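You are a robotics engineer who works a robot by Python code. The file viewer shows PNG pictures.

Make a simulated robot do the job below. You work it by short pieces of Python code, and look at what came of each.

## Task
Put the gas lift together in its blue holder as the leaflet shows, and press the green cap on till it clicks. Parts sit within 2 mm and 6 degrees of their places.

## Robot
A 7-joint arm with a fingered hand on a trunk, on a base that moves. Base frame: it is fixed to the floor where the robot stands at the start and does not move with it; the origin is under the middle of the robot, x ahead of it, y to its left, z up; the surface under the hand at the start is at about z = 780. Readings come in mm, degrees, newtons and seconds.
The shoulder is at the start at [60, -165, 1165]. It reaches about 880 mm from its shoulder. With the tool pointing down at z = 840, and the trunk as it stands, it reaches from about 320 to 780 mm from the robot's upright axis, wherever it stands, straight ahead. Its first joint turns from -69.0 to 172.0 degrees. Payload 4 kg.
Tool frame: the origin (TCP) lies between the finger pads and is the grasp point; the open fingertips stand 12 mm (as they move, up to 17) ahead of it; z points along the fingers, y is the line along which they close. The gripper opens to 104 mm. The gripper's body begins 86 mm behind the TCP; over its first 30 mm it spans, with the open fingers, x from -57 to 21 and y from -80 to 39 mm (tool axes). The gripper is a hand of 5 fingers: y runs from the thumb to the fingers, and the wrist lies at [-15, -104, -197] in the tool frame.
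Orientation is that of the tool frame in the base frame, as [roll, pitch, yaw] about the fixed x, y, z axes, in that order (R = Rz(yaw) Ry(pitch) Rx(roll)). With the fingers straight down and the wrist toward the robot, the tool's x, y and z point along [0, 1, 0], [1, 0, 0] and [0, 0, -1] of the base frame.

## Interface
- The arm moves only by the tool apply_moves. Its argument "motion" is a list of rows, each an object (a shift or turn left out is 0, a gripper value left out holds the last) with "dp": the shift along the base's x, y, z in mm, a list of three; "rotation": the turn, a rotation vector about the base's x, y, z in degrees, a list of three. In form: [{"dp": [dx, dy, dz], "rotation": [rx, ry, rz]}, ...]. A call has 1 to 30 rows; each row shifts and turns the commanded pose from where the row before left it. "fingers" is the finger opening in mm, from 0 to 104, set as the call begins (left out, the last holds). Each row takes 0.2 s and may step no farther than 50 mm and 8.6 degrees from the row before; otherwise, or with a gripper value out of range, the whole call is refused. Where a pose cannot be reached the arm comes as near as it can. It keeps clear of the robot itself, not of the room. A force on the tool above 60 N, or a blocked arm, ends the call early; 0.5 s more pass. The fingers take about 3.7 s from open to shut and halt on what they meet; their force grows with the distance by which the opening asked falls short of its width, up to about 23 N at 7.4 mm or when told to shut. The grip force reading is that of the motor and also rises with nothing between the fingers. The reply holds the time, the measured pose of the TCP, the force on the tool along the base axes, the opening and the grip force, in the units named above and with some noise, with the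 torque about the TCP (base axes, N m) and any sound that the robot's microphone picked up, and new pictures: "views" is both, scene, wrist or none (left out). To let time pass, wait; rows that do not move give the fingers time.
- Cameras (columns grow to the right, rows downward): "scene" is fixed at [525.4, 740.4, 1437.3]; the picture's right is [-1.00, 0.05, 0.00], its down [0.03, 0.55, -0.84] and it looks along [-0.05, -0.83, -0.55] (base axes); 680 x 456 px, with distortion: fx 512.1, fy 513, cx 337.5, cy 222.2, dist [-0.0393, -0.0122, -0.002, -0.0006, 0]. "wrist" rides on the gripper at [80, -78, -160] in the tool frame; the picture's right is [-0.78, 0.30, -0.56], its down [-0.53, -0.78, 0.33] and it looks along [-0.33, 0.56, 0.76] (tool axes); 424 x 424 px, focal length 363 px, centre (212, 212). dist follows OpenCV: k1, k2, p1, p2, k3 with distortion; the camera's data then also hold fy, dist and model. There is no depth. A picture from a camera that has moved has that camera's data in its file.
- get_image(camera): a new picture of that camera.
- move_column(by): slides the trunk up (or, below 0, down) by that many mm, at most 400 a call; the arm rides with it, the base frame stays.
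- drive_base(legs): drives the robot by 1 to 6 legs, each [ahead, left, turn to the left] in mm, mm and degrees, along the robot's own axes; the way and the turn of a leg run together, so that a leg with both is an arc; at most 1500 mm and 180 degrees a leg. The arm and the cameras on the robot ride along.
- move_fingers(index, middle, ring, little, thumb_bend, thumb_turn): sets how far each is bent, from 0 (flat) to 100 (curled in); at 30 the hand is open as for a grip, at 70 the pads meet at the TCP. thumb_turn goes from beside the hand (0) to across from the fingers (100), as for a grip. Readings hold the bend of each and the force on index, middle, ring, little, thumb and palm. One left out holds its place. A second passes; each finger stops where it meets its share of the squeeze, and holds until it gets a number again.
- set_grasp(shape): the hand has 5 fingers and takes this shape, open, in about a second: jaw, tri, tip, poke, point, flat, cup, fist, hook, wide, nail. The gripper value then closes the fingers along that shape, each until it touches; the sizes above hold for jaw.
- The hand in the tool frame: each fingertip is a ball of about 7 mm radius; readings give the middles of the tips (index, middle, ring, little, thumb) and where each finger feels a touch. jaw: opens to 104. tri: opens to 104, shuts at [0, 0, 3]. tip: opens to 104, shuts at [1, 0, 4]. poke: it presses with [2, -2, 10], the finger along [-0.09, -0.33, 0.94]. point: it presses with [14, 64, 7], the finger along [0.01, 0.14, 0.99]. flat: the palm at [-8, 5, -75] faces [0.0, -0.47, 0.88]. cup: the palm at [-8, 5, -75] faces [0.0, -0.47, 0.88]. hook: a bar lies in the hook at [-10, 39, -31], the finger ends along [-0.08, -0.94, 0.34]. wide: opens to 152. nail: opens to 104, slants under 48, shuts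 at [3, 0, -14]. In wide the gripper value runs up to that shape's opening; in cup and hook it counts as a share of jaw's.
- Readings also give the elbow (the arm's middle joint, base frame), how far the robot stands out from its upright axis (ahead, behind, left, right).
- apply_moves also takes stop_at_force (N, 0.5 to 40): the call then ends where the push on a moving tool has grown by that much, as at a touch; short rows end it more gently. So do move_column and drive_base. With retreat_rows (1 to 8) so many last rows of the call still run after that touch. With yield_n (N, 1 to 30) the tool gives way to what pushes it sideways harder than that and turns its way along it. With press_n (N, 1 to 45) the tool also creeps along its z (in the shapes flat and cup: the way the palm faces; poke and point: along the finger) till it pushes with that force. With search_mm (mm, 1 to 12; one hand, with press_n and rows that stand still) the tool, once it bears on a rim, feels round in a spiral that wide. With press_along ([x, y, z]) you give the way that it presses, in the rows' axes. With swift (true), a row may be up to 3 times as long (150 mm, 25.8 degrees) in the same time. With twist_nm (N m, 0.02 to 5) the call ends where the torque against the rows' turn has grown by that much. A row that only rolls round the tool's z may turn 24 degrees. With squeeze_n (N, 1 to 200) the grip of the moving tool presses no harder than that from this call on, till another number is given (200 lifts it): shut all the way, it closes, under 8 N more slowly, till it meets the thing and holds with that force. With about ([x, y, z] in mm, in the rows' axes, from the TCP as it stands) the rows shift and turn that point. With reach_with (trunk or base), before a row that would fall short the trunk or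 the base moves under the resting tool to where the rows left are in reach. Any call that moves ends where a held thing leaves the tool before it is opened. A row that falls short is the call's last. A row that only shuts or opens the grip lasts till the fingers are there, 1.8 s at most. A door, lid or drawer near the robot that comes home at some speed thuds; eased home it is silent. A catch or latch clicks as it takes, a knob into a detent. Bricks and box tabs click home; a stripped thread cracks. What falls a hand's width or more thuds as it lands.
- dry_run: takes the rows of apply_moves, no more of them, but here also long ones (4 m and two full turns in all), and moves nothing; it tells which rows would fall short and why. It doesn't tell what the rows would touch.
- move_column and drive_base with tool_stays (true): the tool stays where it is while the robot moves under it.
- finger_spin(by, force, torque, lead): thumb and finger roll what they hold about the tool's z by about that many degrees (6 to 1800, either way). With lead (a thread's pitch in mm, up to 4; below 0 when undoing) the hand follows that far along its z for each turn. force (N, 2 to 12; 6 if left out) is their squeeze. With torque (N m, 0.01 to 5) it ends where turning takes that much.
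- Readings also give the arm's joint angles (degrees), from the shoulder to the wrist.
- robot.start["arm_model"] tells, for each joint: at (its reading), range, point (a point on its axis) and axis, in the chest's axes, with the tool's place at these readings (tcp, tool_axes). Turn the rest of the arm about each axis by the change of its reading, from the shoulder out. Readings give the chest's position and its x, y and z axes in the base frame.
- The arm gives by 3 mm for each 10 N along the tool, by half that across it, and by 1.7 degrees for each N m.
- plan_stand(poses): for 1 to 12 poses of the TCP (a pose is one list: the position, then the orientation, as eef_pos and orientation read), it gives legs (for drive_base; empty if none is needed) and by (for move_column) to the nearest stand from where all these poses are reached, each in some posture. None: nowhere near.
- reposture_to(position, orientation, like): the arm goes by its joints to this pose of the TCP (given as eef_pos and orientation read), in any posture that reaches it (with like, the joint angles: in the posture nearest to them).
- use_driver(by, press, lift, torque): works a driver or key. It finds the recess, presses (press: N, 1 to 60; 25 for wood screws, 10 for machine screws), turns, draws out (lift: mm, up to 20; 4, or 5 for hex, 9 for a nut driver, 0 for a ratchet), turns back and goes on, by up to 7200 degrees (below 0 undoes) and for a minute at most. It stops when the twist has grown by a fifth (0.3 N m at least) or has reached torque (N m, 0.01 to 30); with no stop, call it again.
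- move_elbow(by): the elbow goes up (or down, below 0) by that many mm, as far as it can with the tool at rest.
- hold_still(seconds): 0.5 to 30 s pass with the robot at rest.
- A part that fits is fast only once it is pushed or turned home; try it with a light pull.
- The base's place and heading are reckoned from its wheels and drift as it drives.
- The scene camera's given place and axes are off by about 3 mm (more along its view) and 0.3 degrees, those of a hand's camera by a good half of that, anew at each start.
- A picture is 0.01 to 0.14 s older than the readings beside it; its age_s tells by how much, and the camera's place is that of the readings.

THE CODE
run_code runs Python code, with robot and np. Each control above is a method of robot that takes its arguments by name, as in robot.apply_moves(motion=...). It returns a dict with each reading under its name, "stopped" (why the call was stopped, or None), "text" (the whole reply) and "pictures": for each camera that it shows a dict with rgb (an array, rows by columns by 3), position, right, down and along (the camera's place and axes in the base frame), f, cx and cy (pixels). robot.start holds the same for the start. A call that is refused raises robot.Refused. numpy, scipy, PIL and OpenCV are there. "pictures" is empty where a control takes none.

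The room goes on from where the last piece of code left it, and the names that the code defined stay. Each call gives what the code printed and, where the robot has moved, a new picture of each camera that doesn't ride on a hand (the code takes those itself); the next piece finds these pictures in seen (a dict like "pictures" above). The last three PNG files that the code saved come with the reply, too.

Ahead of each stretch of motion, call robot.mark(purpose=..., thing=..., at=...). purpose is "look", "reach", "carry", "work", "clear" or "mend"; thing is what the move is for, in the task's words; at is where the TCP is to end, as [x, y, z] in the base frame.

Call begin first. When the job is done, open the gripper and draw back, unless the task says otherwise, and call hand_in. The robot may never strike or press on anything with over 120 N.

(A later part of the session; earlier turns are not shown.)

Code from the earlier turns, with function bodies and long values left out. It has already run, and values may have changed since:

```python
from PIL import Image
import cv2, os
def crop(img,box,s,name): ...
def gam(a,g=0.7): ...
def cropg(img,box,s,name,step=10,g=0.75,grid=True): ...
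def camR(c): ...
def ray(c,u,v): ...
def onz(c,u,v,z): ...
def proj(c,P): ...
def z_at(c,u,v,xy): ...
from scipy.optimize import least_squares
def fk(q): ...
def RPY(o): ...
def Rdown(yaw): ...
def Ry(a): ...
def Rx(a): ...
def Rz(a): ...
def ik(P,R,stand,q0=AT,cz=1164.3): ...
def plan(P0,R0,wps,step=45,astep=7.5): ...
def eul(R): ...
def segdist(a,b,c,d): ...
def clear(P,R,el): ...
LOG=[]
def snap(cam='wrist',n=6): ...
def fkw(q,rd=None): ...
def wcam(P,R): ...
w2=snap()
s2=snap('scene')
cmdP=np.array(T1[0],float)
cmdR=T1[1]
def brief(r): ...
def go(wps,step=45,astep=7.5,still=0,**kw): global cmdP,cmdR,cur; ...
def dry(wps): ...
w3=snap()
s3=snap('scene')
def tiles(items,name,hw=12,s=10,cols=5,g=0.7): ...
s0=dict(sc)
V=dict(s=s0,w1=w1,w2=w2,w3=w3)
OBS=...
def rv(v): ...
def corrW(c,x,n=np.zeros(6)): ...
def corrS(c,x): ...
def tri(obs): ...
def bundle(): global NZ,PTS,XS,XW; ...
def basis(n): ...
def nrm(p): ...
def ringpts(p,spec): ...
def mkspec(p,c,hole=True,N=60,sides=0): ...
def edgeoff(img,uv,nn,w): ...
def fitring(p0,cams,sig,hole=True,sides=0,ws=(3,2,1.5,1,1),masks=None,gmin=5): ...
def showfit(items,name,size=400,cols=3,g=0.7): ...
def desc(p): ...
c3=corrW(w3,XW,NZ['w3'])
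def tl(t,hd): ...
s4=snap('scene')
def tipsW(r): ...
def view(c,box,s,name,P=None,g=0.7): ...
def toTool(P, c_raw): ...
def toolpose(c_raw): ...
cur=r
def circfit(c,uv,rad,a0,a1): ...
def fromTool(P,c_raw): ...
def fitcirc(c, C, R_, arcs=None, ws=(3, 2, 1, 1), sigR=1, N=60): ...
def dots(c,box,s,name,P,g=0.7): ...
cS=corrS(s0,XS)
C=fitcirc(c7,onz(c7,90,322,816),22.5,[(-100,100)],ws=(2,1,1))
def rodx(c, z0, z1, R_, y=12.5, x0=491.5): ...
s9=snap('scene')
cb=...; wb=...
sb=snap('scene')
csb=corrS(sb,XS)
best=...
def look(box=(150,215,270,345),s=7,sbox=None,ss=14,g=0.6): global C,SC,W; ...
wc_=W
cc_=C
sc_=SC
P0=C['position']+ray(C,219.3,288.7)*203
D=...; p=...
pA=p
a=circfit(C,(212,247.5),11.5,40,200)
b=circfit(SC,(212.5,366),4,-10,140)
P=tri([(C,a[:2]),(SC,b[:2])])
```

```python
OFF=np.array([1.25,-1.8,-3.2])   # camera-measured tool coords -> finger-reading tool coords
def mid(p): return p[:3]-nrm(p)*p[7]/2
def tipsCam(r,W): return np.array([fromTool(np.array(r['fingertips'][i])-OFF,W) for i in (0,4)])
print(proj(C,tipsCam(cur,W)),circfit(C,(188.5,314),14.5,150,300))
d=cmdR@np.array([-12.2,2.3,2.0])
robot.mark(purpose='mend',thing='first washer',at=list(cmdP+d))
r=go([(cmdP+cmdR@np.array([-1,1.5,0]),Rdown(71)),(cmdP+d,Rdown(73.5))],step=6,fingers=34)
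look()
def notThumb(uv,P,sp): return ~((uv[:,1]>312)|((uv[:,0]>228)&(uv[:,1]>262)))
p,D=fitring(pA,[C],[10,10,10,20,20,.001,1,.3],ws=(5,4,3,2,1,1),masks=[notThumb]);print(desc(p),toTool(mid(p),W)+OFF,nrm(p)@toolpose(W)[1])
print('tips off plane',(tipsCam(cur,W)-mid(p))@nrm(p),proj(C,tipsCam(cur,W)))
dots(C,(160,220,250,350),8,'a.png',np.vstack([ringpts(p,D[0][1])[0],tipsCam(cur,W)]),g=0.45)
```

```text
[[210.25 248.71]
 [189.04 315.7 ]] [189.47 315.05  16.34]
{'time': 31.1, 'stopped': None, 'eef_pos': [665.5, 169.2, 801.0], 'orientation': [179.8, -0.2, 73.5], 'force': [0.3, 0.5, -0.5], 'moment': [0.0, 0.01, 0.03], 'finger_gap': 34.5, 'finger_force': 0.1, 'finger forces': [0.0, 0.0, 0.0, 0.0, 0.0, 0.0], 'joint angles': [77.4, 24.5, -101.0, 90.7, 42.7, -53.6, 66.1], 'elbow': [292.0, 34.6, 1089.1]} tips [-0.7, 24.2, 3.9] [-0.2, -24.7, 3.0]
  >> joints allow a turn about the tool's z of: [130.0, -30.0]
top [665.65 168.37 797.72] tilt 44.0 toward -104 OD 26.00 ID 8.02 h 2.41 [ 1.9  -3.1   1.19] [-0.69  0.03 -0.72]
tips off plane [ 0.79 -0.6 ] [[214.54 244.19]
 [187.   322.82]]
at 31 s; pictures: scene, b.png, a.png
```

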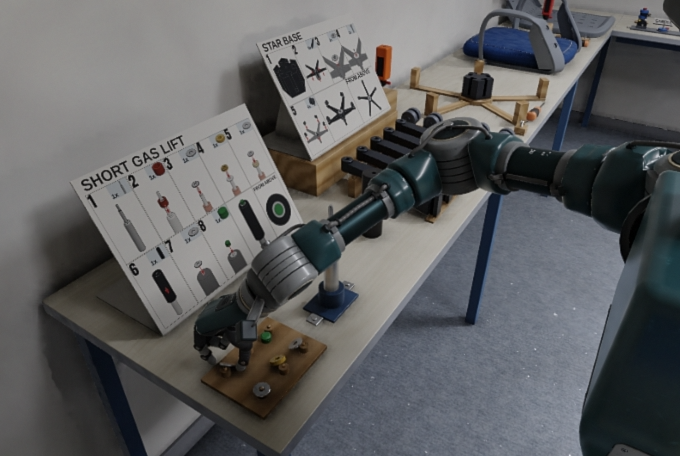

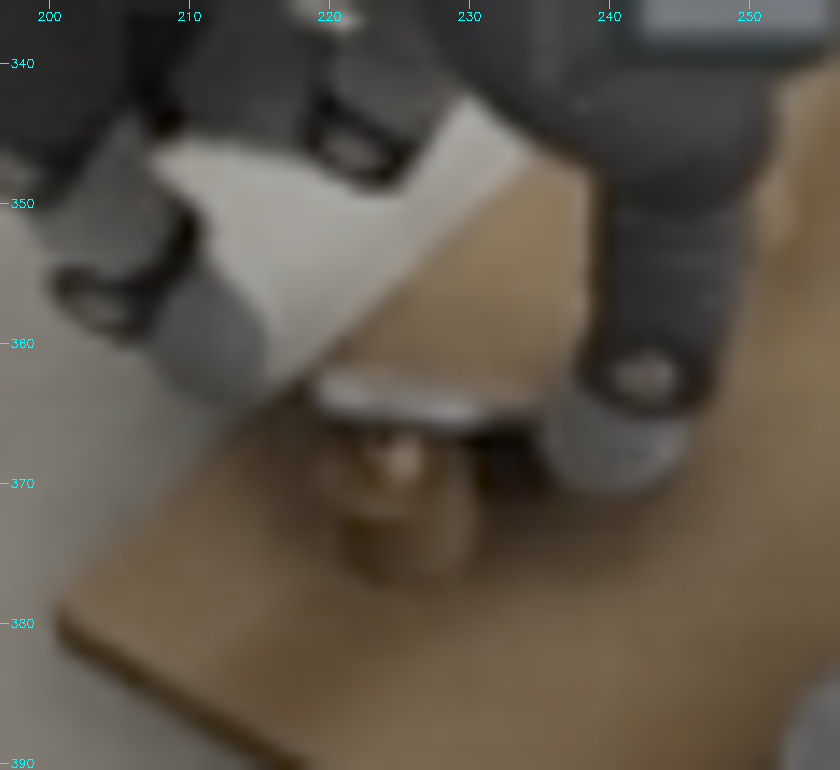

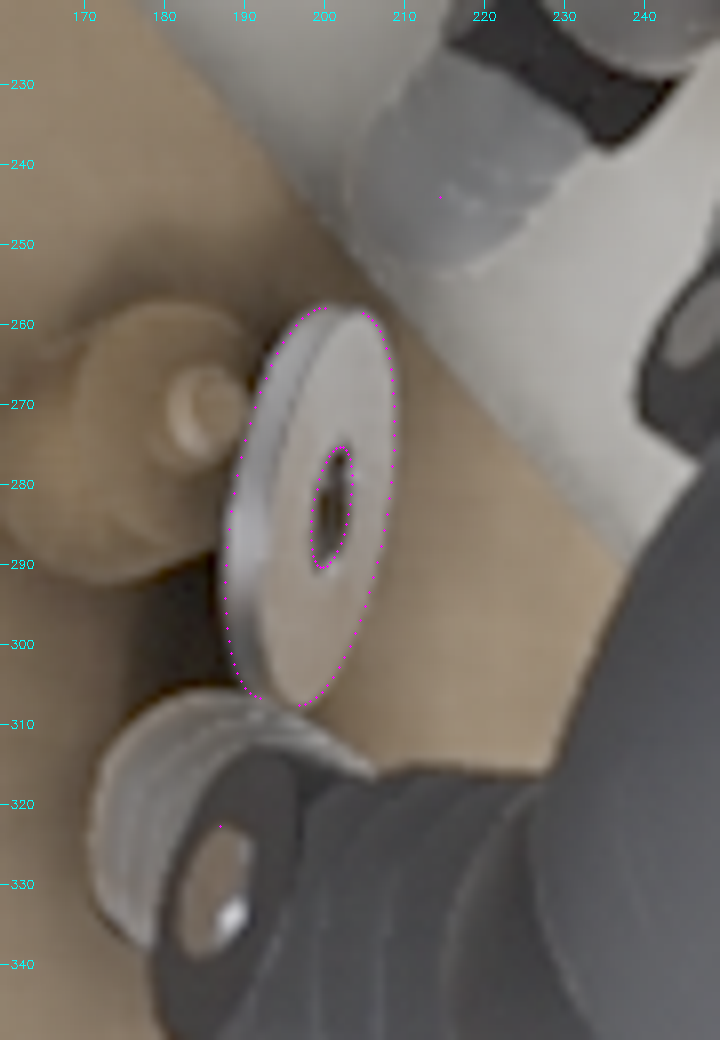

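```python
wd=W;cd=C;sd=SC;rd=cur;pA2=p
view(C,(0,170,424,424),2.8,'a.png',[PTS[n] for n in ('b4','wB','cap','b1','wA')],g=0.5)
items=[]
for cc in (cS,c3,cc_,cd):
    for n,P in dict(b4=PTS['b4'],b1=PTS['b1'],cap=PTS['cap'],capP=[607,92.8,802],wA=PTS['wA'],wB=PTS['wB']).items():
        q=proj(cc,P)[0];items.append((cc['rgb'],q[0],q[1],f"{n} {q[0]:.1f},{q[1]:.1f}"))
tiles(items,'b.png',hw=10,s=10,cols=6,g=0.55)
```

```text
at 31 s; pictures: a.png, b.png
```

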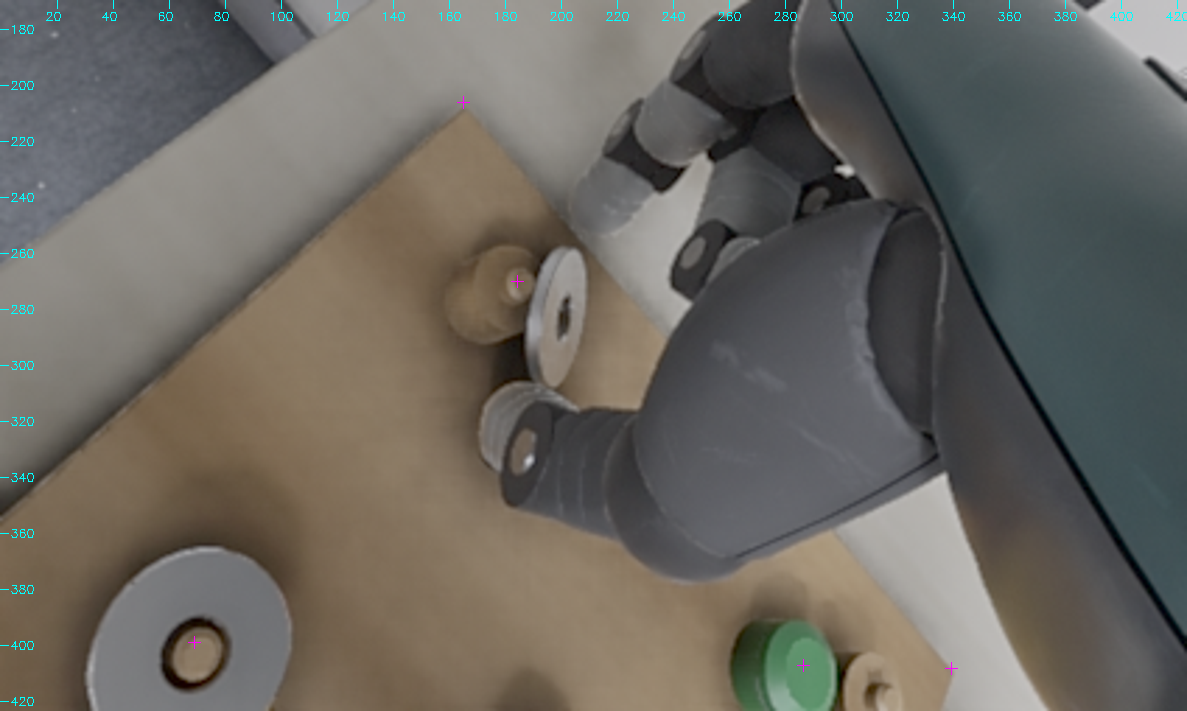

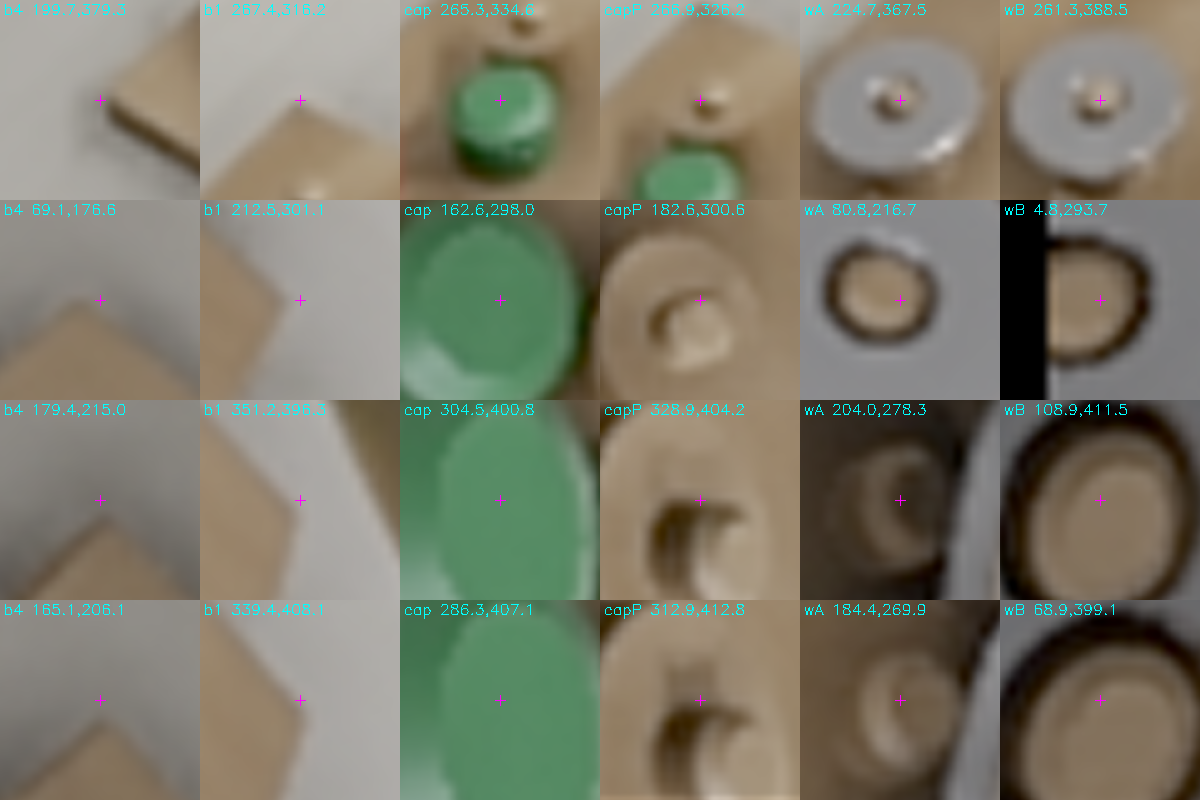

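```python
def ringctr(c,n,h=1.5):
    p,D=fitring([*PTS[n],0,0,13.1,4.5,h],[c],[10,10,10,.01,.01,.001,1,1],ws=(6,5,4,3,2,1,1));return tuple(proj(c,p[:3])[0])
def capctr(c,uv):
    a=fitcirc(c,onz(c,*uv,799.4),5.8,ws=(2,1,1));print('capR',a[1]);return tuple(proj(c,a[0])[0])
V['wc']=wc_;V['wd']=wd
OBS['wc']=dict(b4=(179.8,216.7),b1=(351,397.3),cap=capctr(cc_,(305.6,402.8)),wB=ringctr(cc_,'wB'),pegA=(205.3,278.8),A=tuple(proj(cc_,pA[:3])[0]))
OBS['wd']=dict(b4=(165.2,208.1),b1=(340.3,410.1),cap=capctr(cd,(288,410)),wB=ringctr(cd,'wB'),pegA=(186.5,270.3),A=tuple(proj(cd,pA2[:3])[0]))
OBS['w3']['cap']=capctr(c3,(161,298));OBS['s']['pegA']=(224.6,367.0)
def bundle(pr=True):
    global XW,XS,PTS,NZ
    names=sorted({n for c in OBS for n in OBS[c] if sum(n in OBS[k] for k in OBS)>1});wv=[c for c in OBS if c!='s']
    P0=np.array([PTS[n] if n in PTS else tri([(V[c],OBS[c][n]) for c in OBS if n in OBS[c]]) for n in names])
    def f(x,pr=False):
        xs=x[:9];xw=x[9:15];nz=x[15:15+6*len(wv)].reshape(-1,6);P=x[15+6*len(wv):].reshape(-1,3);Z=lambda n:P[names.index(n),2]
        res=[xs/np.array([3,4,3,.3,.3,.3,15,15,1.5]),xw/np.array([1.7,1.7,2.5,.18,.18,.18]),(nz/np.array([1.3,1.3,1.3,.12,.12,.12])).ravel()]
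        res.append(np.array([Z('b1')-Z('b4'),Z('wA')-Z('wB'),Z('h1')-Z('h2'),Z('h3')-Z('h2'),Z('L1')-Z('L2'),Z('A')-Z('b4')-10.7])/0.3)
        for c in OBS:
            cc=corrS(V[c],xs) if c=='s' else corrW(V[c],xw,nz[wv.index(c)])
            nn=[n for n in OBS[c] if n in names]
            e=proj(cc,[P[names.index(n)] for n in nn])-np.array([OBS[c][n] for n in nn])
            if pr: print(c,'rms',np.sqrt((e**2).mean()).round(2),[(n,x_) for n,x_ in zip(nn,e) if np.abs(x_).max()>0.6])
            res.append(e.ravel()/0.35)
        return np.concatenate(res)
    s=least_squares(f,np.r_[np.zeros(15+6*len(wv)),P0.ravel()],loss='soft_l1',f_scale=2,x_scale='jac')
    f(s.x,True);XS=s.x[:9];XWn=s.x[9:15];NZ=dict(zip(wv,s.x[15:15+6*len(wv)].reshape(-1,6)+XWn-XW));PTS=dict(zip(names,s.x[15+6*len(wv):].reshape(-1,3)))
    print('XS',XS,'XWn',XWn,'XW kept',XW);print(NZ)
    if pr: print({n:PTS[n] for n in PTS})
PTS['A']=np.array([666.5,167.5,797.]);PTS['pegA']=PTS['wA']+[0,0,1]
bundle()
for key,sc1,rd1,uw in (('w3',s3,LOG[2][1],(216.58,235.39)),('w4',s4,LOG[3][1],(214.92,238.6)),('wc',sc_,None,(212.5,247.5)),('wd',sd,rd,(214.3,242.3))):
    cw=corrW(V[key],XW,NZ[key]);cn=corrW(V[key],XW);cs=corrS(dict(s0,rgb=sc1['rgb']),XS)
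    us={'w3':(246.6,293.1),'w4':(230.65,338.76),'wc':(212.7,366),'wd':(211.3,360.3)}[key];b=circfit(cs,us,4,-10,140)
    P=tri([(cw,uw),(cs,b[:2])]);Pn=cn['position']+camR(cn).T@camR(cw)@(P-cw['position'])
    print(key,b,P,'tool',toTool(Pn,V[key]))
    if key in('wc','wd'):
        Pn=cn['position']+camR(cn).T@camR(cw)@(PTS['A']-1.2*nrm(pA2)-cw['position']);print('  A mid',toTool(Pn,V[key]))
```

```text
capR 6.522460795898159
capR 6.637635896606115
capR 6.051655612323648
s rms 0.27 [('sc2', array([-0.82,  0.01]))]
w3 rms 0.19 []
w2 rms 0.16 []
w1 rms 0.04 []
w4 rms 0.04 []
wc rms 0.12 []
wd rms 0.17 []
XS [-0.22  0.06 -0.58 -0.12  0.02 -0.06 -5.62  0.79 -0.06] XWn [ 0.17 -0.23 -0.06 -0.08  0.09 -0.16] XW kept [-0.08 -0.12 -0.1  -0.1   0.01 -0.21]
{'w3': array([0.73, 0.68, 0.55, 0.04, 0.1 , 0.09]), 'w2': array([-0.01, -0.6 ,  0.41,  0.01,  0.1 ,  0.04]), 'w1': array([ 0.7 , -0.22, -0.12,  0.02,  0.06,  0.06]), 'w4': array([-0.01, -0.  , -1.21,  0.03,  0.1 ,  0.05]), 'wc': array([ 0.44, -0.13, -0.14, -0.01,  0.15,  0.05]), 'wd': array([-0.29, -0.45,  0.63, -0.  ,  0.06, -0.04])}
{'A': array([666.07, 169.17, 798.04]), 'L1': array([791.09,  87.64, 782.77]), 'L2': array([ 542.76, -254.43,  782.78]), 'L3': array([ 661.31, -338.59, 1046.7 ]), 'b1': array([609.28,  52.85, 787.48]), 'b4': array([707.94, 190.34, 787.35]), 'bear': array([586.49, 163.42, 800.04]), 'cap': array([608.06, 110.71, 801.21]), 'h1': array([545.34,  28.19, 783.73]), 'h2': array([489.91,  67.65, 783.75]), 'h3': array([438.02,  -3.55, 783.74]), 'pegA': array([668.31, 182.46, 804.92]), 'red': array([636.28, 136.65, 816.47]), 'sc1': array([525.32,  58.01, 783.97]), 'sc2': array([458.15, -35.58, 780.51]), 'tip': array([491.52,  12.88, 995.  ]), 'tube': array([ 389.8 , -218.03,  932.29]), 'wA': array([668.57, 181.5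 , 801.9 ]), 'wB': array([607.6 , 225.52, 801.86]), 'wC': array([557.79, 128.31, 795.92])}
w3 [246.61 293.12   4.21] [627.58 128.03 909.12] tool [-0.57 31.12  5.49]
w4 [230.65 338.76   3.97] [664.45 124.9  807.53] tool [ 0.1  28.31  4.59]
wc [212.69 365.99   4.07] [688.96 173.75 798.12] tool [-0.58 22.31  5.4 ]
  A mid [-11.84   2.26   6.45]
wd [212.71 357.71   6.86] [687.03 168.47 809.71] tool [ 5.53 18.73 -8.96]
  A mid [ 1.1  -1.67  3.47]
at 31 s; pictures: none, as the robot has not moved
```

```python
OFF=np.array([0.5,-1.7,-1.5])
d=cmdR@np.array([1.9,-2.0,-1.4])
robot.mark(purpose='mend',thing='first washer',at=list(cmdP+d))
r=go([(cmdP+d,Rdown(75))],fingers=31)
look()
def track(cref,cnew_raw,pts3,hw=9,pr=True):
    # place of the wrist camera from patches of an already placed view (patches taken as level)
    x=np.zeros(6)
    for itr in range(2):
        cn=corrW(cnew_raw,XW,x);obs=[]
        for P in pts3:
            q=proj(cn,P)[0];q0=np.round(q).astype(int);m=8 if itr==0 else 3
            if min(q0)<2 or max(q0)>421: continue
            src=np.float32([q+d_ for d_ in ([-9,-9],[9,-9],[9,9],[-9,9])]);dst=np.float32(proj(cref,[onz(cn,*s_,P[2]) for s_ in src]))
            Hm=cv2.getPerspectiveTransform(src,dst)
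            pred=cv2.warpPerspective(np.float32(cref['rgb']),Hm,(424,424),flags=cv2.INTER_CUBIC|cv2.WARP_INVERSE_MAP,borderMode=cv2.BORDER_REPLICATE)
            def prep(a):
                a=np.log(np.float32(a).clip(1)+8);a=cv2.GaussianBlur(a,(0,0),0.7)-cv2.GaussianBlur(a,(0,0),3);return cv2.copyMakeBorder(a,40,40,40,40,cv2.BORDER_CONSTANT,value=0)
            A_=prep(pred);B_=prep(cnew_raw['rgb']);u,v=q0+40
            S_=cv2.matchTemplate(B_[v-hw-m:v+hw+m+1,u-hw-m:u+hw+m+1],A_[v-hw:v+hw+1,u-hw:u+hw+1],cv2.TM_CCOEFF_NORMED)
            j,i=np.unravel_index(S_.argmax(),S_.shape)
            if 0<i<2*m and 0<j<2*m and S_[j,i]>0.6:
                sx=.5*(S_[j,i-1]-S_[j,i+1])/(S_[j,i-1]-2*S_[j,i]+S_[j,i+1]);sy=.5*(S_[j-1,i]-S_[j+1,i])/(S_[j-1,i]-2*S_[j,i]+S_[j+1,i])
                obs.append((P,q+[i-m+sx,j-m+sy]))
        PP=np.array([o[0] for o in obs]);UV=np.array([o[1] for o in obs]);x0=np.array([0.3,0,0,0.02,0.1,0.04])
        s=least_squares(lambda y:np.r_[(proj(corrW(cnew_raw,XW,y),PP)-UV).ravel()/.3,(y-x0)/np.array([2,2,2,.12,.12,.12])],x,loss='soft_l1');x=s.x
    if pr: print('track',len(obs),x,'rms',(0.3*np.sqrt((s.fun[:-6]**2).mean())).round(2))
    return corrW(cnew_raw,XW,x)
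def inTool(P,cw,raw):
    cn=corrW(raw,XW);return toTool(cn['position']+camR(cn).T@camR(cw)@(np.array(P)-cw['position']),raw)+OFF
cD=corrW(wd,XW,NZ['wd'])
cw=track(cD,W,[PTS[n] for n in ('b4','b1','cap','wB','pegA','A')]+[PTS['wB']+[10,-8,0]])
Amid=PTS['A']-1.2*nrm(pA2);e=inTool(Amid,cw,W);nt=nrm(pA2)@toolpose(W)[1];print(e,nt)
print('off plane',[(np.array(cur['fingertips'][i])-e)@nt for i in (0,4)])
```

```text
{'time': 31.8, 'stopped': None, 'eef_pos': [663.6, 169.9, 803.7], 'orientation': [179.8, -0.3, 75.0], 'force': [0.5, -0.7, -0.5], 'moment': [-0.01, 0.01, 0.01], 'finger_gap': 29.4, 'finger_force': 0.0, 'finger forces': [0.0, 0.0, 0.0, 0.1, 0.1, 0.1], 'joint angles': [77.6, 25.0, -101.1, 91.4, 43.3, -52.9, 64.7], 'elbow': [287.7, 34.8, 1093.2]} tips [0.0, 22.0, 4.5] [0.0, -21.5, 3.2]
  >> joints allow a turn about the tool's z of: [130.0, -30.0]
track 7 [ 0.69 -0.69  0.17 -0.03  0.11  0.08] rms 0.21
[ 0.86 -0.58  4.09] [-0.69  0.02 -0.72]
off plane [np.float64(0.6907442926172405), np.float64(0.8674456240511704)]
at 32 s; pictures: scene, a.png, b.png
```

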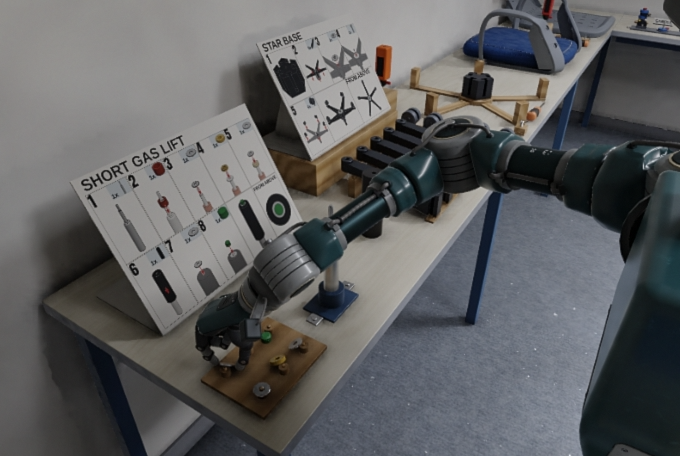

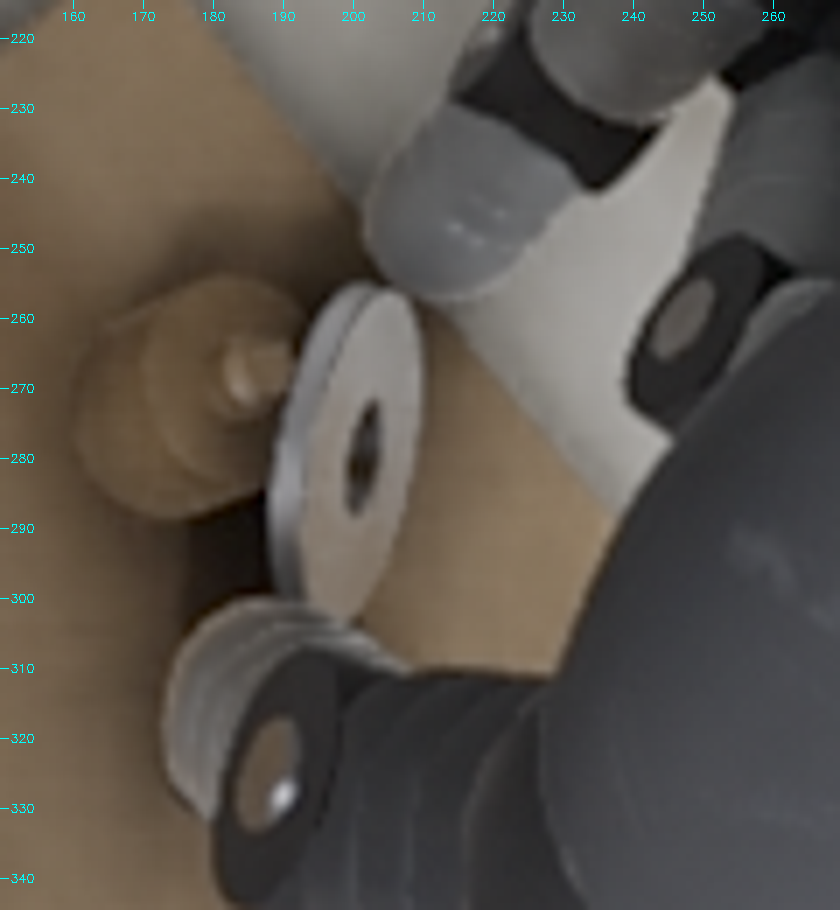

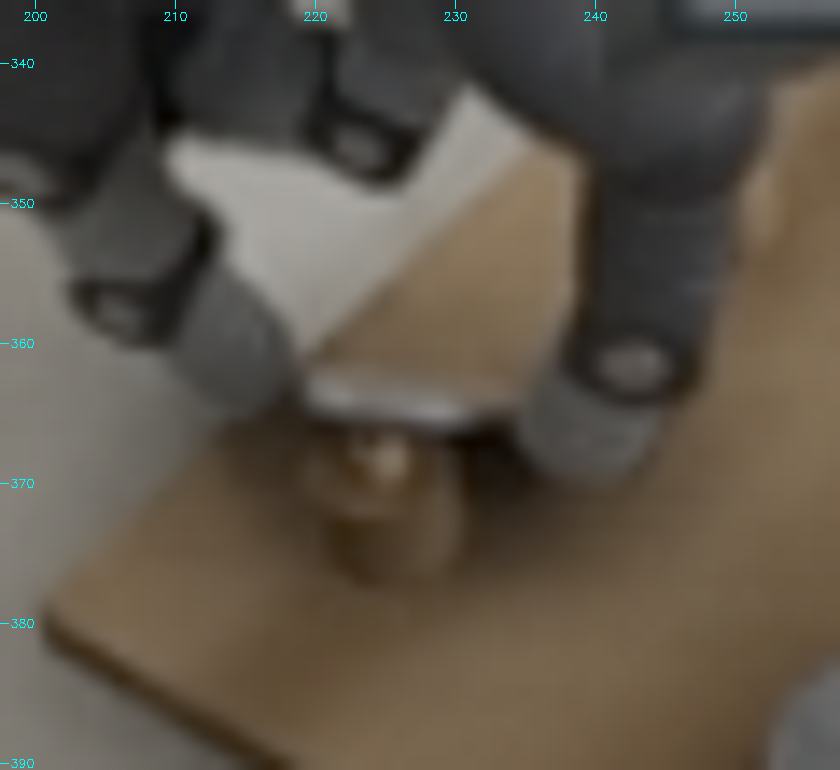

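```python
r=go([(cmdP,cmdR)],fingers=0,squeeze_n=3)
look()
def inhand(p_prev,W_prev,R_=13.05,ws=(4,3,2,1,1),sides=0,sigt=15):
    T0,R0=toolpose(W_prev);T1,R1=toolpose(W)
    p0=np.array(p_prev,float);p0[:3]=fromTool(toTool(p0[:3],W_prev),W);n=R1@R0.T@nrm(p0)
    ax=np.cross([0,0,1],n);p0[3:5]=(ax/max(1e-9,np.linalg.norm(ax))*np.degrees(np.arccos(n[2])))[:2];p0[5]=R_
    th=proj(C,tipsCam(cur,W))[1]
    m=lambda uv,P,sp:(np.linalg.norm(uv-th,axis=1)>19)&(uv[:,1]<th[1]-7)
    p,D=fitring(p0,[C],[5,5,5,sigt,sigt,.001,1,.3],ws=ws,masks=[m],sides=sides)
    print(desc(p),'| mid in tool',toTool(mid(p),W)+OFF,'n',nrm(p)@R1,'px',proj(C,p[:3])[0]);return p,D
p,D=inhand(pA2,wd);Wp=W
```

```text
{'time': 32.9, 'stopped': None, 'eef_pos': [663.7, 170.2, 803.6], 'orientation': [179.8, -0.4, 75.0], 'force': [0.7, -0.2, 0.2], 'moment': [0.0, 0.02, -0.04], 'finger_gap': 19.2, 'finger_force': 3.4, 'finger forces': [3.4, 0.0, 0.0, 0.1, 3.3, 0.1], 'joint angles': [77.6, 25.0, -101.1, 91.4, 43.3, -52.9, 64.7], 'elbow': [287.7, 34.8, 1093.2]} tips [0.4, 17.8, 4.2] [-1.1, -19.1, 2.9]
  >> mean force: [0.1, -0.14, 0.12]
  >> touch: [[0.2, 12.7, 3.9], -, -, -, [0.3, -12.9, 3.7]]
  >> joints allow a turn about the tool's z of: [130.0, -30.0]
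top [666.44 167.04 793.82] tilt 43.5 toward -101 OD 26.10 ID 8.47 h 2.50 | mid in tool [-1.34  1.08  7.96] n [-0.68  0.05 -0.73] px [202.05 280.16]
at 33 s; pictures: scene, a.png, b.png
```

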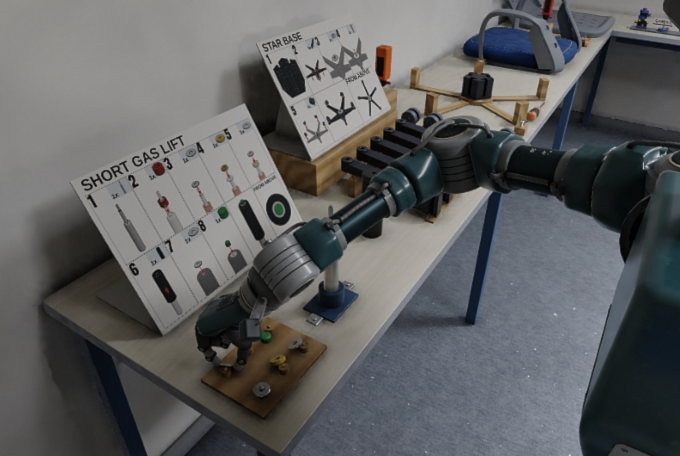

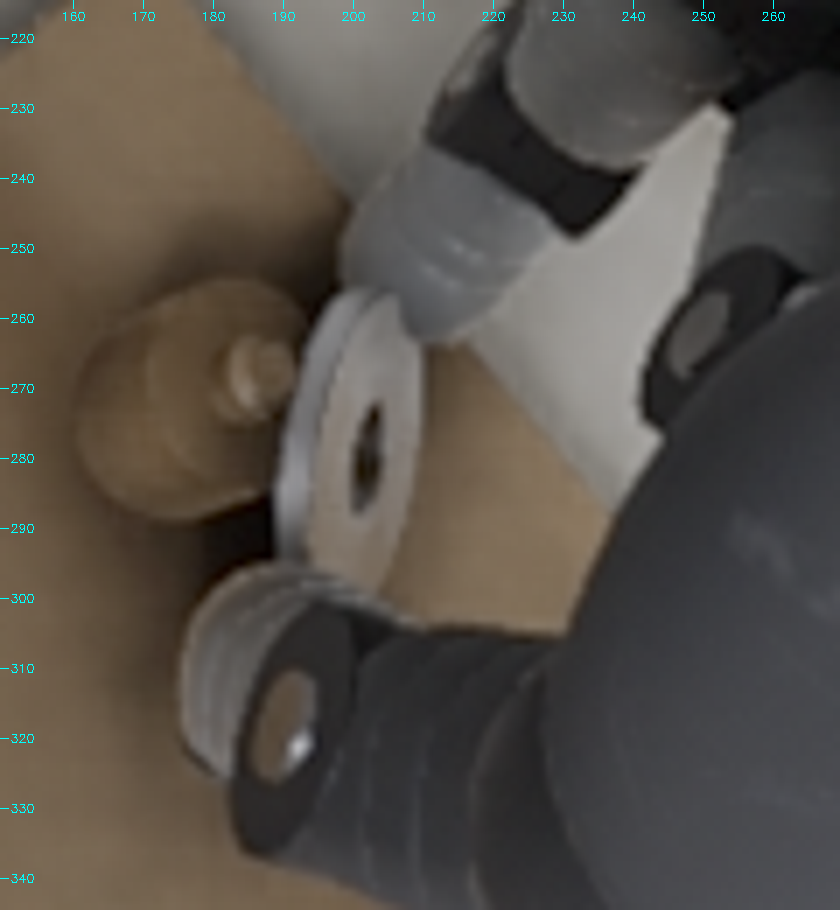

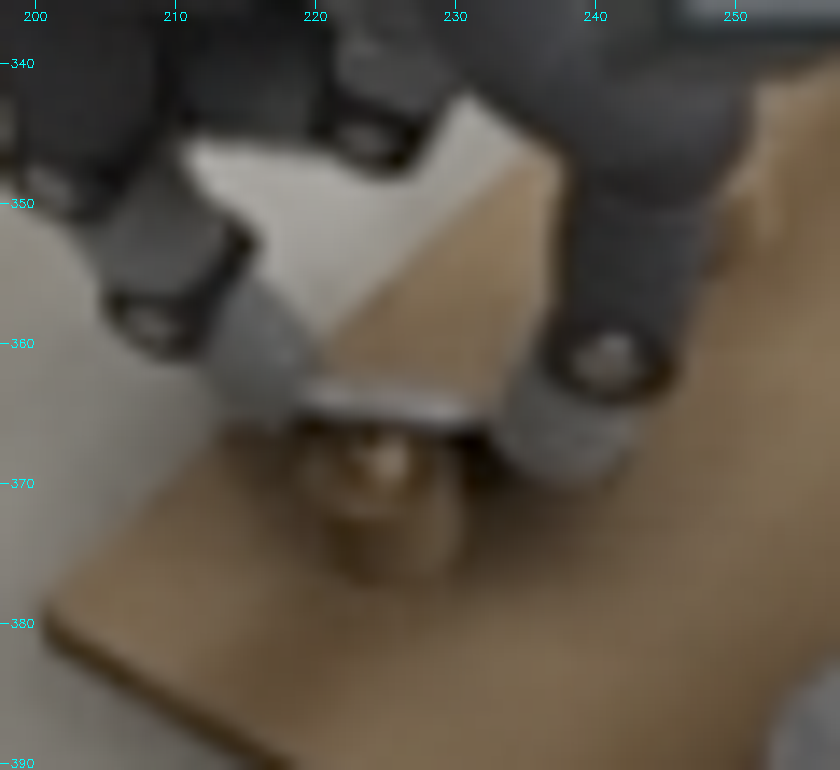

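```python
robot.mark(purpose='carry',thing='first washer',at=list(cmdP+[0,-1,10]))
r=go([(cmdP+[0,-1,10],cmdR)],step=5,still=3)
look();p,D=inhand(p,Wp);Wp=W
```

```text
{'time': 33.8, 'stopped': 'stopped in row 4: the held thing left the tool; the commanded pose is now the measured one', 'eef_pos': [663.6, 169.4, 812.2], 'orientation': [179.9, -0.4, 75.0], 'force': [-0.7, 0.6, 0.6], 'moment': [-0.01, -0.01, -0.05], 'finger_gap': 11.6, 'finger_force': 0.1, 'finger forces': [0.0, 0.0, 0.0, 0.1, 0.0, 0.0], 'joint angles': [78.4, 25.3, -100.6, 92.1, 44.3, -53.7, 64.2], 'elbow': [290.1, 30.4, 1099.7]} tips [0.4, 11.9, 3.7] [-0.1, -14.5, 2.8]
  >> joints allow a turn about the tool's z of: [140.0, -30.0]
  >> stopped in row 4: the held thing left the tool; the commanded pose is now the measured one
top [669.43 167.41 803.82] tilt 50.9 toward -103 OD 26.10 ID 0.05 h 2.39 | mid in tool [1.18 3.13 9.03] n [-0.77  0.02 -0.63] px [198.52 275.32]
at 34 s; pictures: scene, a.png, b.png
```

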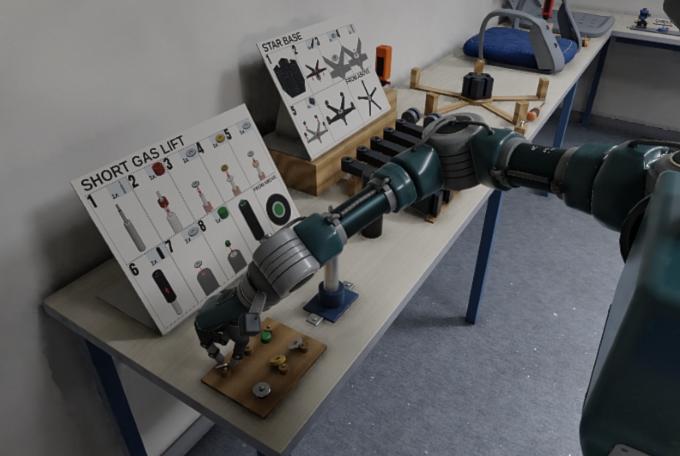

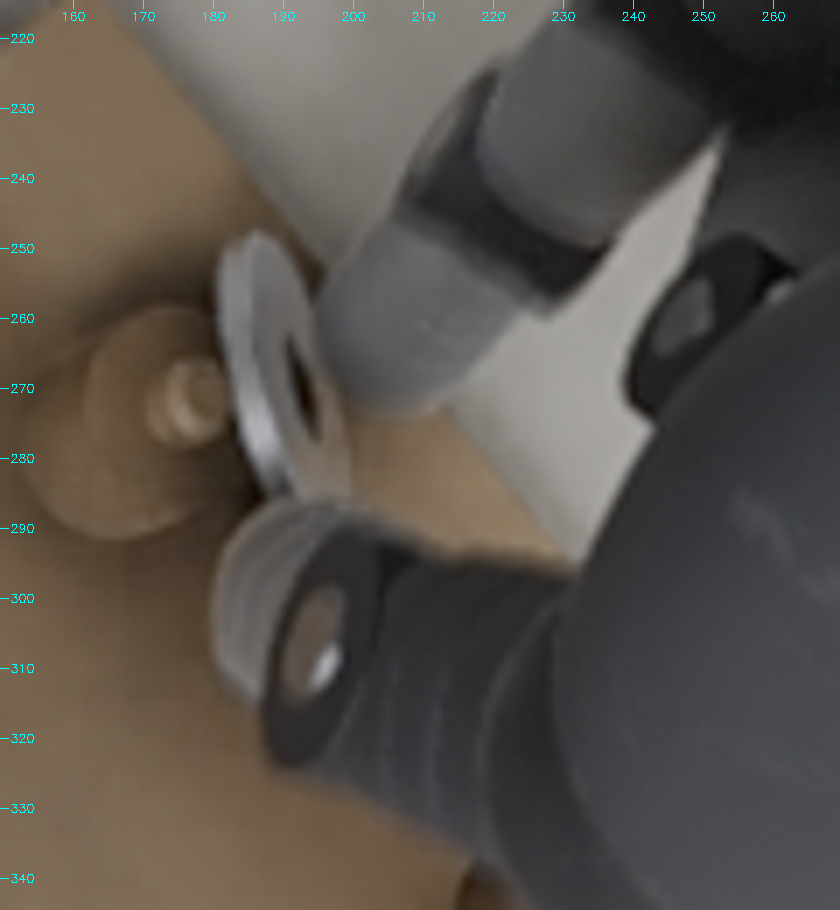

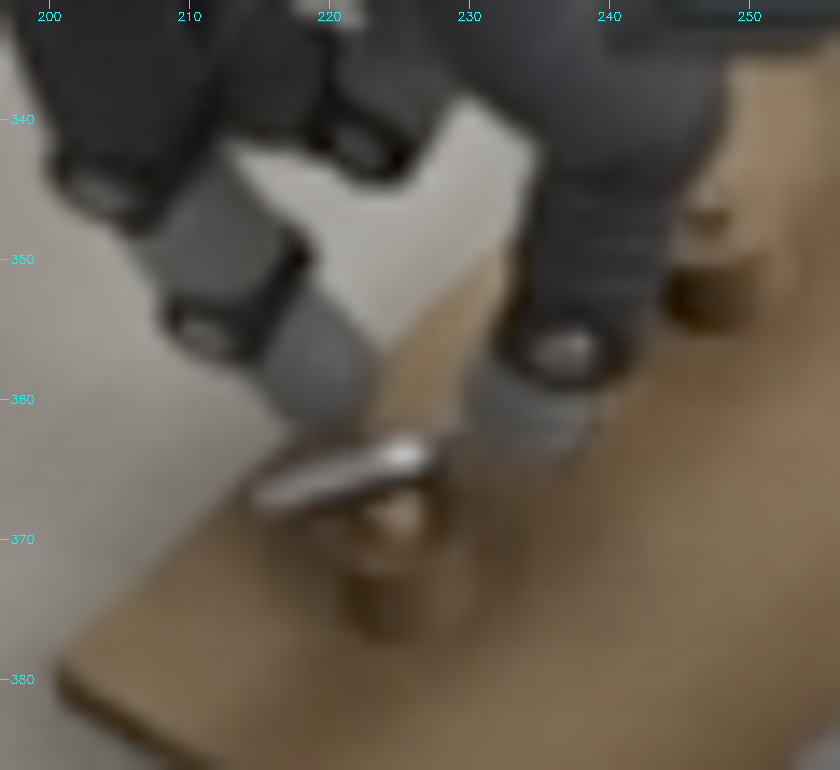

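```python
look()
cw=track(cD,W,[PTS[n] for n in ('b4','b1','cap','wB','pegA')]+[PTS['wB']+[10,-8,0]])
P0=onz(cw,193,270,798)
p,D=fitring([*P0,*tl(44,-70),13,4.4,2.5],[cw],[5,5,.5,20,20,.001,1,.3],ws=(4,3,2,1,1),masks=[lambda uv,P,sp:uv[:,1]<276]);print(desc(p));pA3=p
dots(cw,(140,220,250,340),8,'a.png',ringpts(p,D[0][1])[0],g=0.5)
nb=np.array([0.8125,-0.583]);print('edge',PTS['b1'][:2]@nb,PTS['b4'][:2]@nb,p[:2]@nb)
```

```text
track 5 [-1.47  0.21  1.16 -0.07  0.11  0.1 ] rms 0.11
top [673.23 170.08 797.91] tilt 45.9 toward -68 OD 26.00 ID 9.42 h 2.71
edge 464.2301209587916 464.238890862775 447.84120809902885
at 34 s; pictures: b.png, a.png
```

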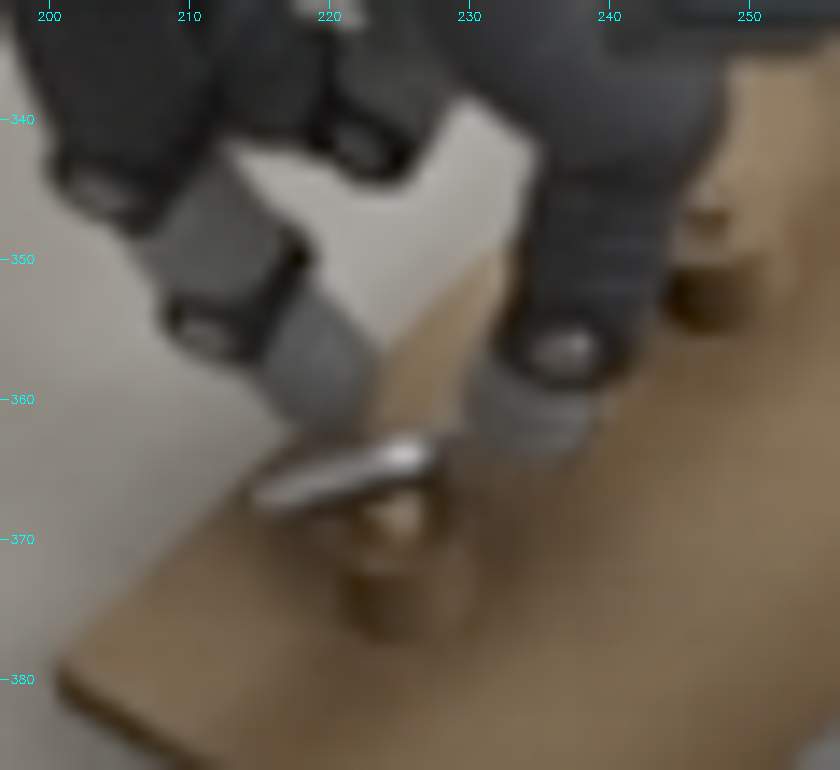

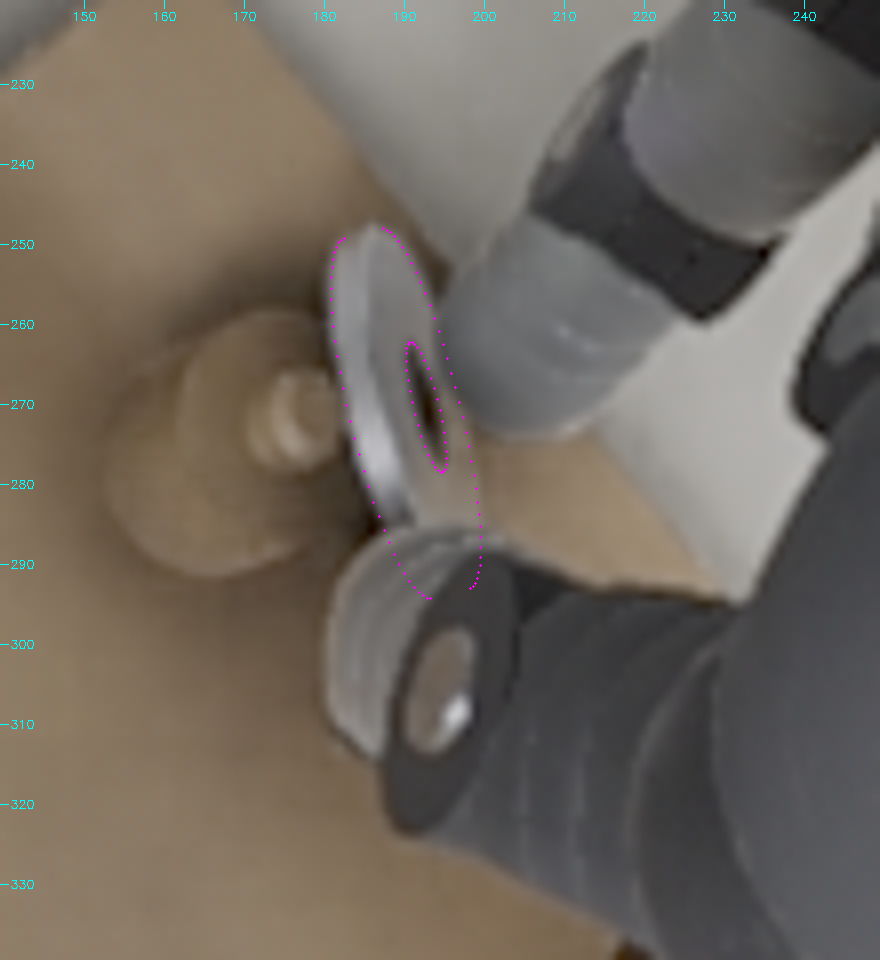

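```python
robot.mark(purpose='reach',thing='washer on its peg',at=[607,225.5,830])
r=go([([660,173,830],Rdown(75)),([607,225.5,832],Rdown(75))],step=30)
r=robot.set_grasp(shape='nail');cur=r;brief(r);print(r['fingertips'])
r=go([([607,225.5,820],Rdown(75))],step=4,fingers=38,squeeze_n=200);print(r['fingertips'],r['bend'])
look(box=(130,190,300,380),s=6,ss=14)
```

```text
{'time': 35.4, 'stopped': None, 'eef_pos': [607.4, 226.7, 831.9], 'orientation': [179.8, 0.3, 75.0], 'force': [0.1, 0.0, -0.2], 'moment': [-0.01, 0.0, 0.0], 'finger_gap': 0.1, 'finger_force': 3.5, 'finger forces': [0.0, 0.0, 0.0, 0.0, 0.0, 0.1], 'joint angles': [78.3, 27.7, -100.5, 108.9, 37.9, -65.0, 74.9], 'elbow': [274.0, 20.7, 1101.1]} tips [1.9, 4.0, 3.3] [0.3, -7.9, 2.8]
  >> joints allow a turn about the tool's z of: [120.0, -40.0]
{'time': 36.3, 'stopped': None, 'eef_pos': [607.2, 226.7, 832.0], 'orientation': [179.8, 0.3, 75.0], 'force': [-0.8, -0.4, -0.4], 'moment': [-0.01, 0.04, -0.01], 'finger_gap': 95.6, 'finger_force': 0.1, 'finger forces': [0.0, 0.1, 0.0, 0.0, 0.0, 0.0], 'joint angles': [78.3, 27.7, -100.5, 108.9, 38.0, -65.0, 74.9], 'elbow': [274.0, 20.7, 1101.1]} tips [0.0, 53.2, 4.0] [-0.2, -58.4, 1.5]
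[[0.0, 53.2, 4.0], [-9.3, -4.2, -48.0], [-24.5, -7.0, -56.2], [-37.5, -6.5, -63.8], [-0.2, -58.4, 1.5]]
{'time': 37.5, 'stopped': None, 'eef_pos': [607.6, 227.2, 820.5], 'orientation': [179.8, 0.2, 75.0], 'force': [0.7, 0.4, -0.9], 'moment': [0.01, 0.0, -0.05], 'finger_gap': 46.9, 'finger_force': 5.4, 'finger forces': [0.1, 0.0, 0.0, 0.0, 0.0, 0.1], 'joint angles': [77.1, 27.5, -100.9, 108.0, 36.7, -64.3, 75.1], 'elbow': [275.9, 26.1, 1091.7]} tips [0.9, 28.8, -12.4] [1.1, -30.5, -14.0]
  >> joints allow a turn about the tool's z of: [120.0, -40.0]
[[0.9, 28.8, -12.4], [-8.8, -4.7, -46.5], [-24.5, -7.0, -56.2], [-36.3, -7.8, -62.0], [1.1, -30.5, -14.0]] [61.0, 93.0, 95.0, 96.0, 40.0, 100.0]
at 38 s; pictures: scene, a.png, b.png
```

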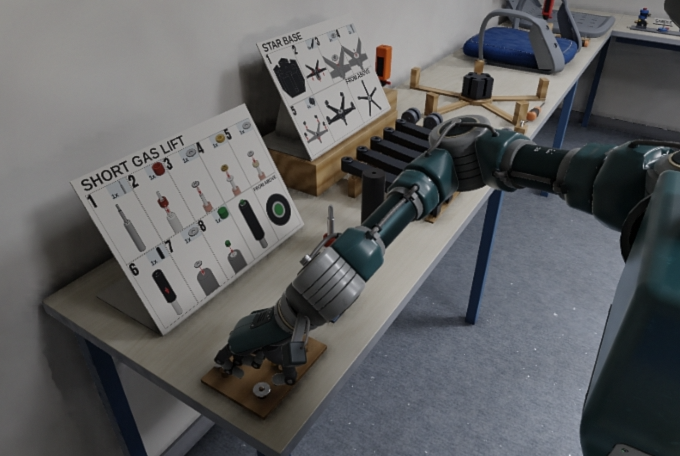

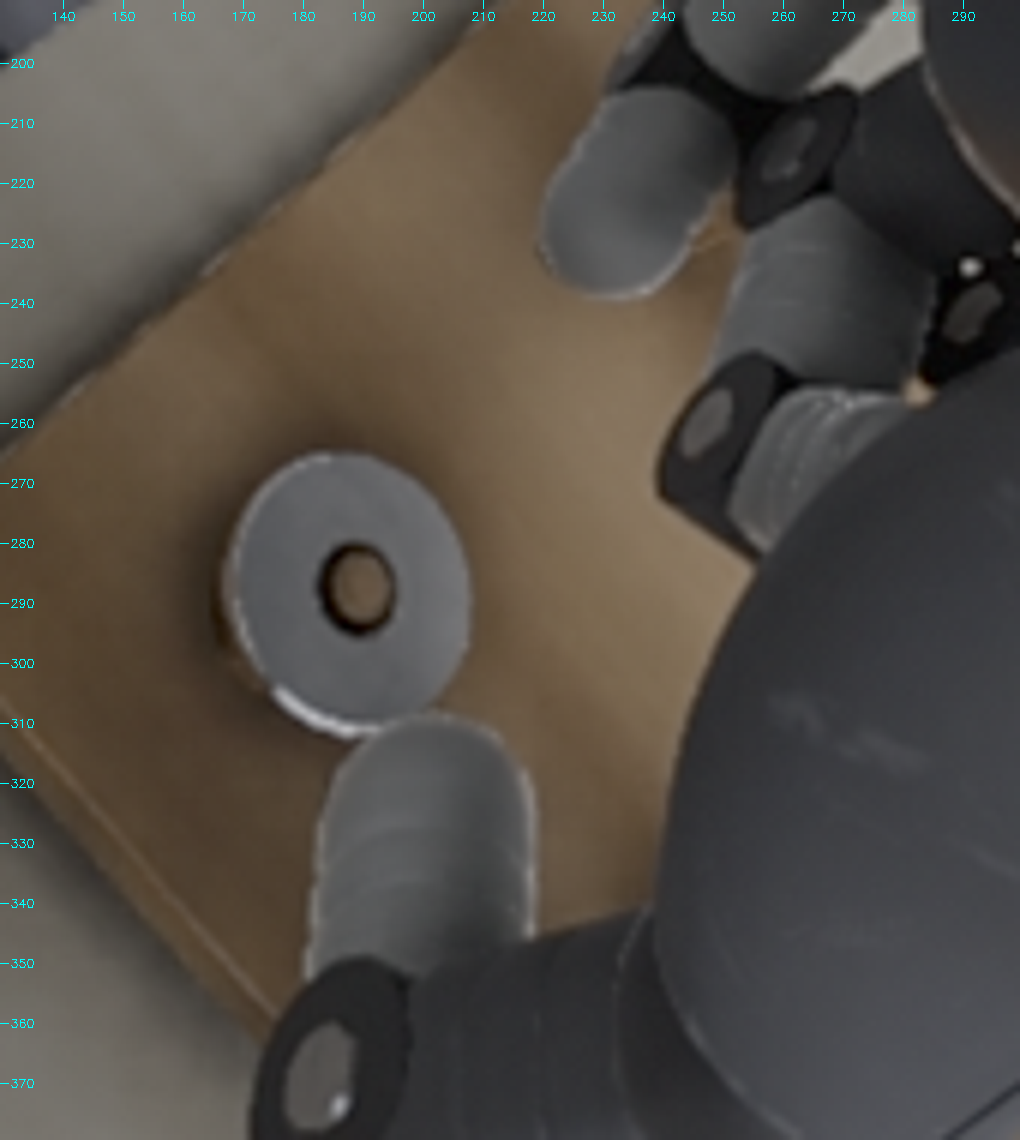

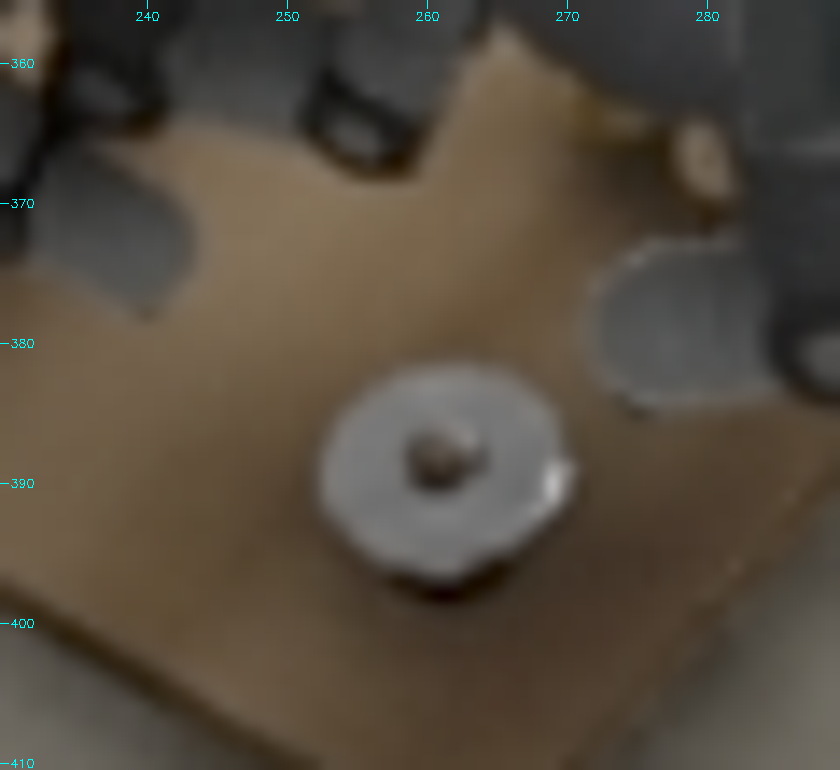

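```python
look(box=(160,200,280,360),s=7,ss=16,g=0.45)
SC=corrS(snap('scene',30),XS);view(SC,(228,360,292,405),18,'b.png',g=0.45)
tiles([(w2['rgb'],163,395,'w2 thumb'),(w3['rgb'],185,335,'w3 thumb')],'c1.png',hw=35,s=8,cols=2,g=0.5)
tiles([(s2['rgb'],355,158,'s2 thumb'),(s2['rgb'],283,139,'s2 idx'),(s3['rgb'],281,301,'s3 thumb'),(s9['rgb'],346,220,'s9 thumb')],'c2.png',hw=10,s=14,cols=4,g=0.5)
Image.fromarray(np.vstack([np.array(Image.open('c1.png')),np.array(Image.open('c2.png'))])).save('c.png');os.remove('c1.png');os.remove('c2.png')
```

```text
at 38 s; pictures: a.png, b.png, c.png
```

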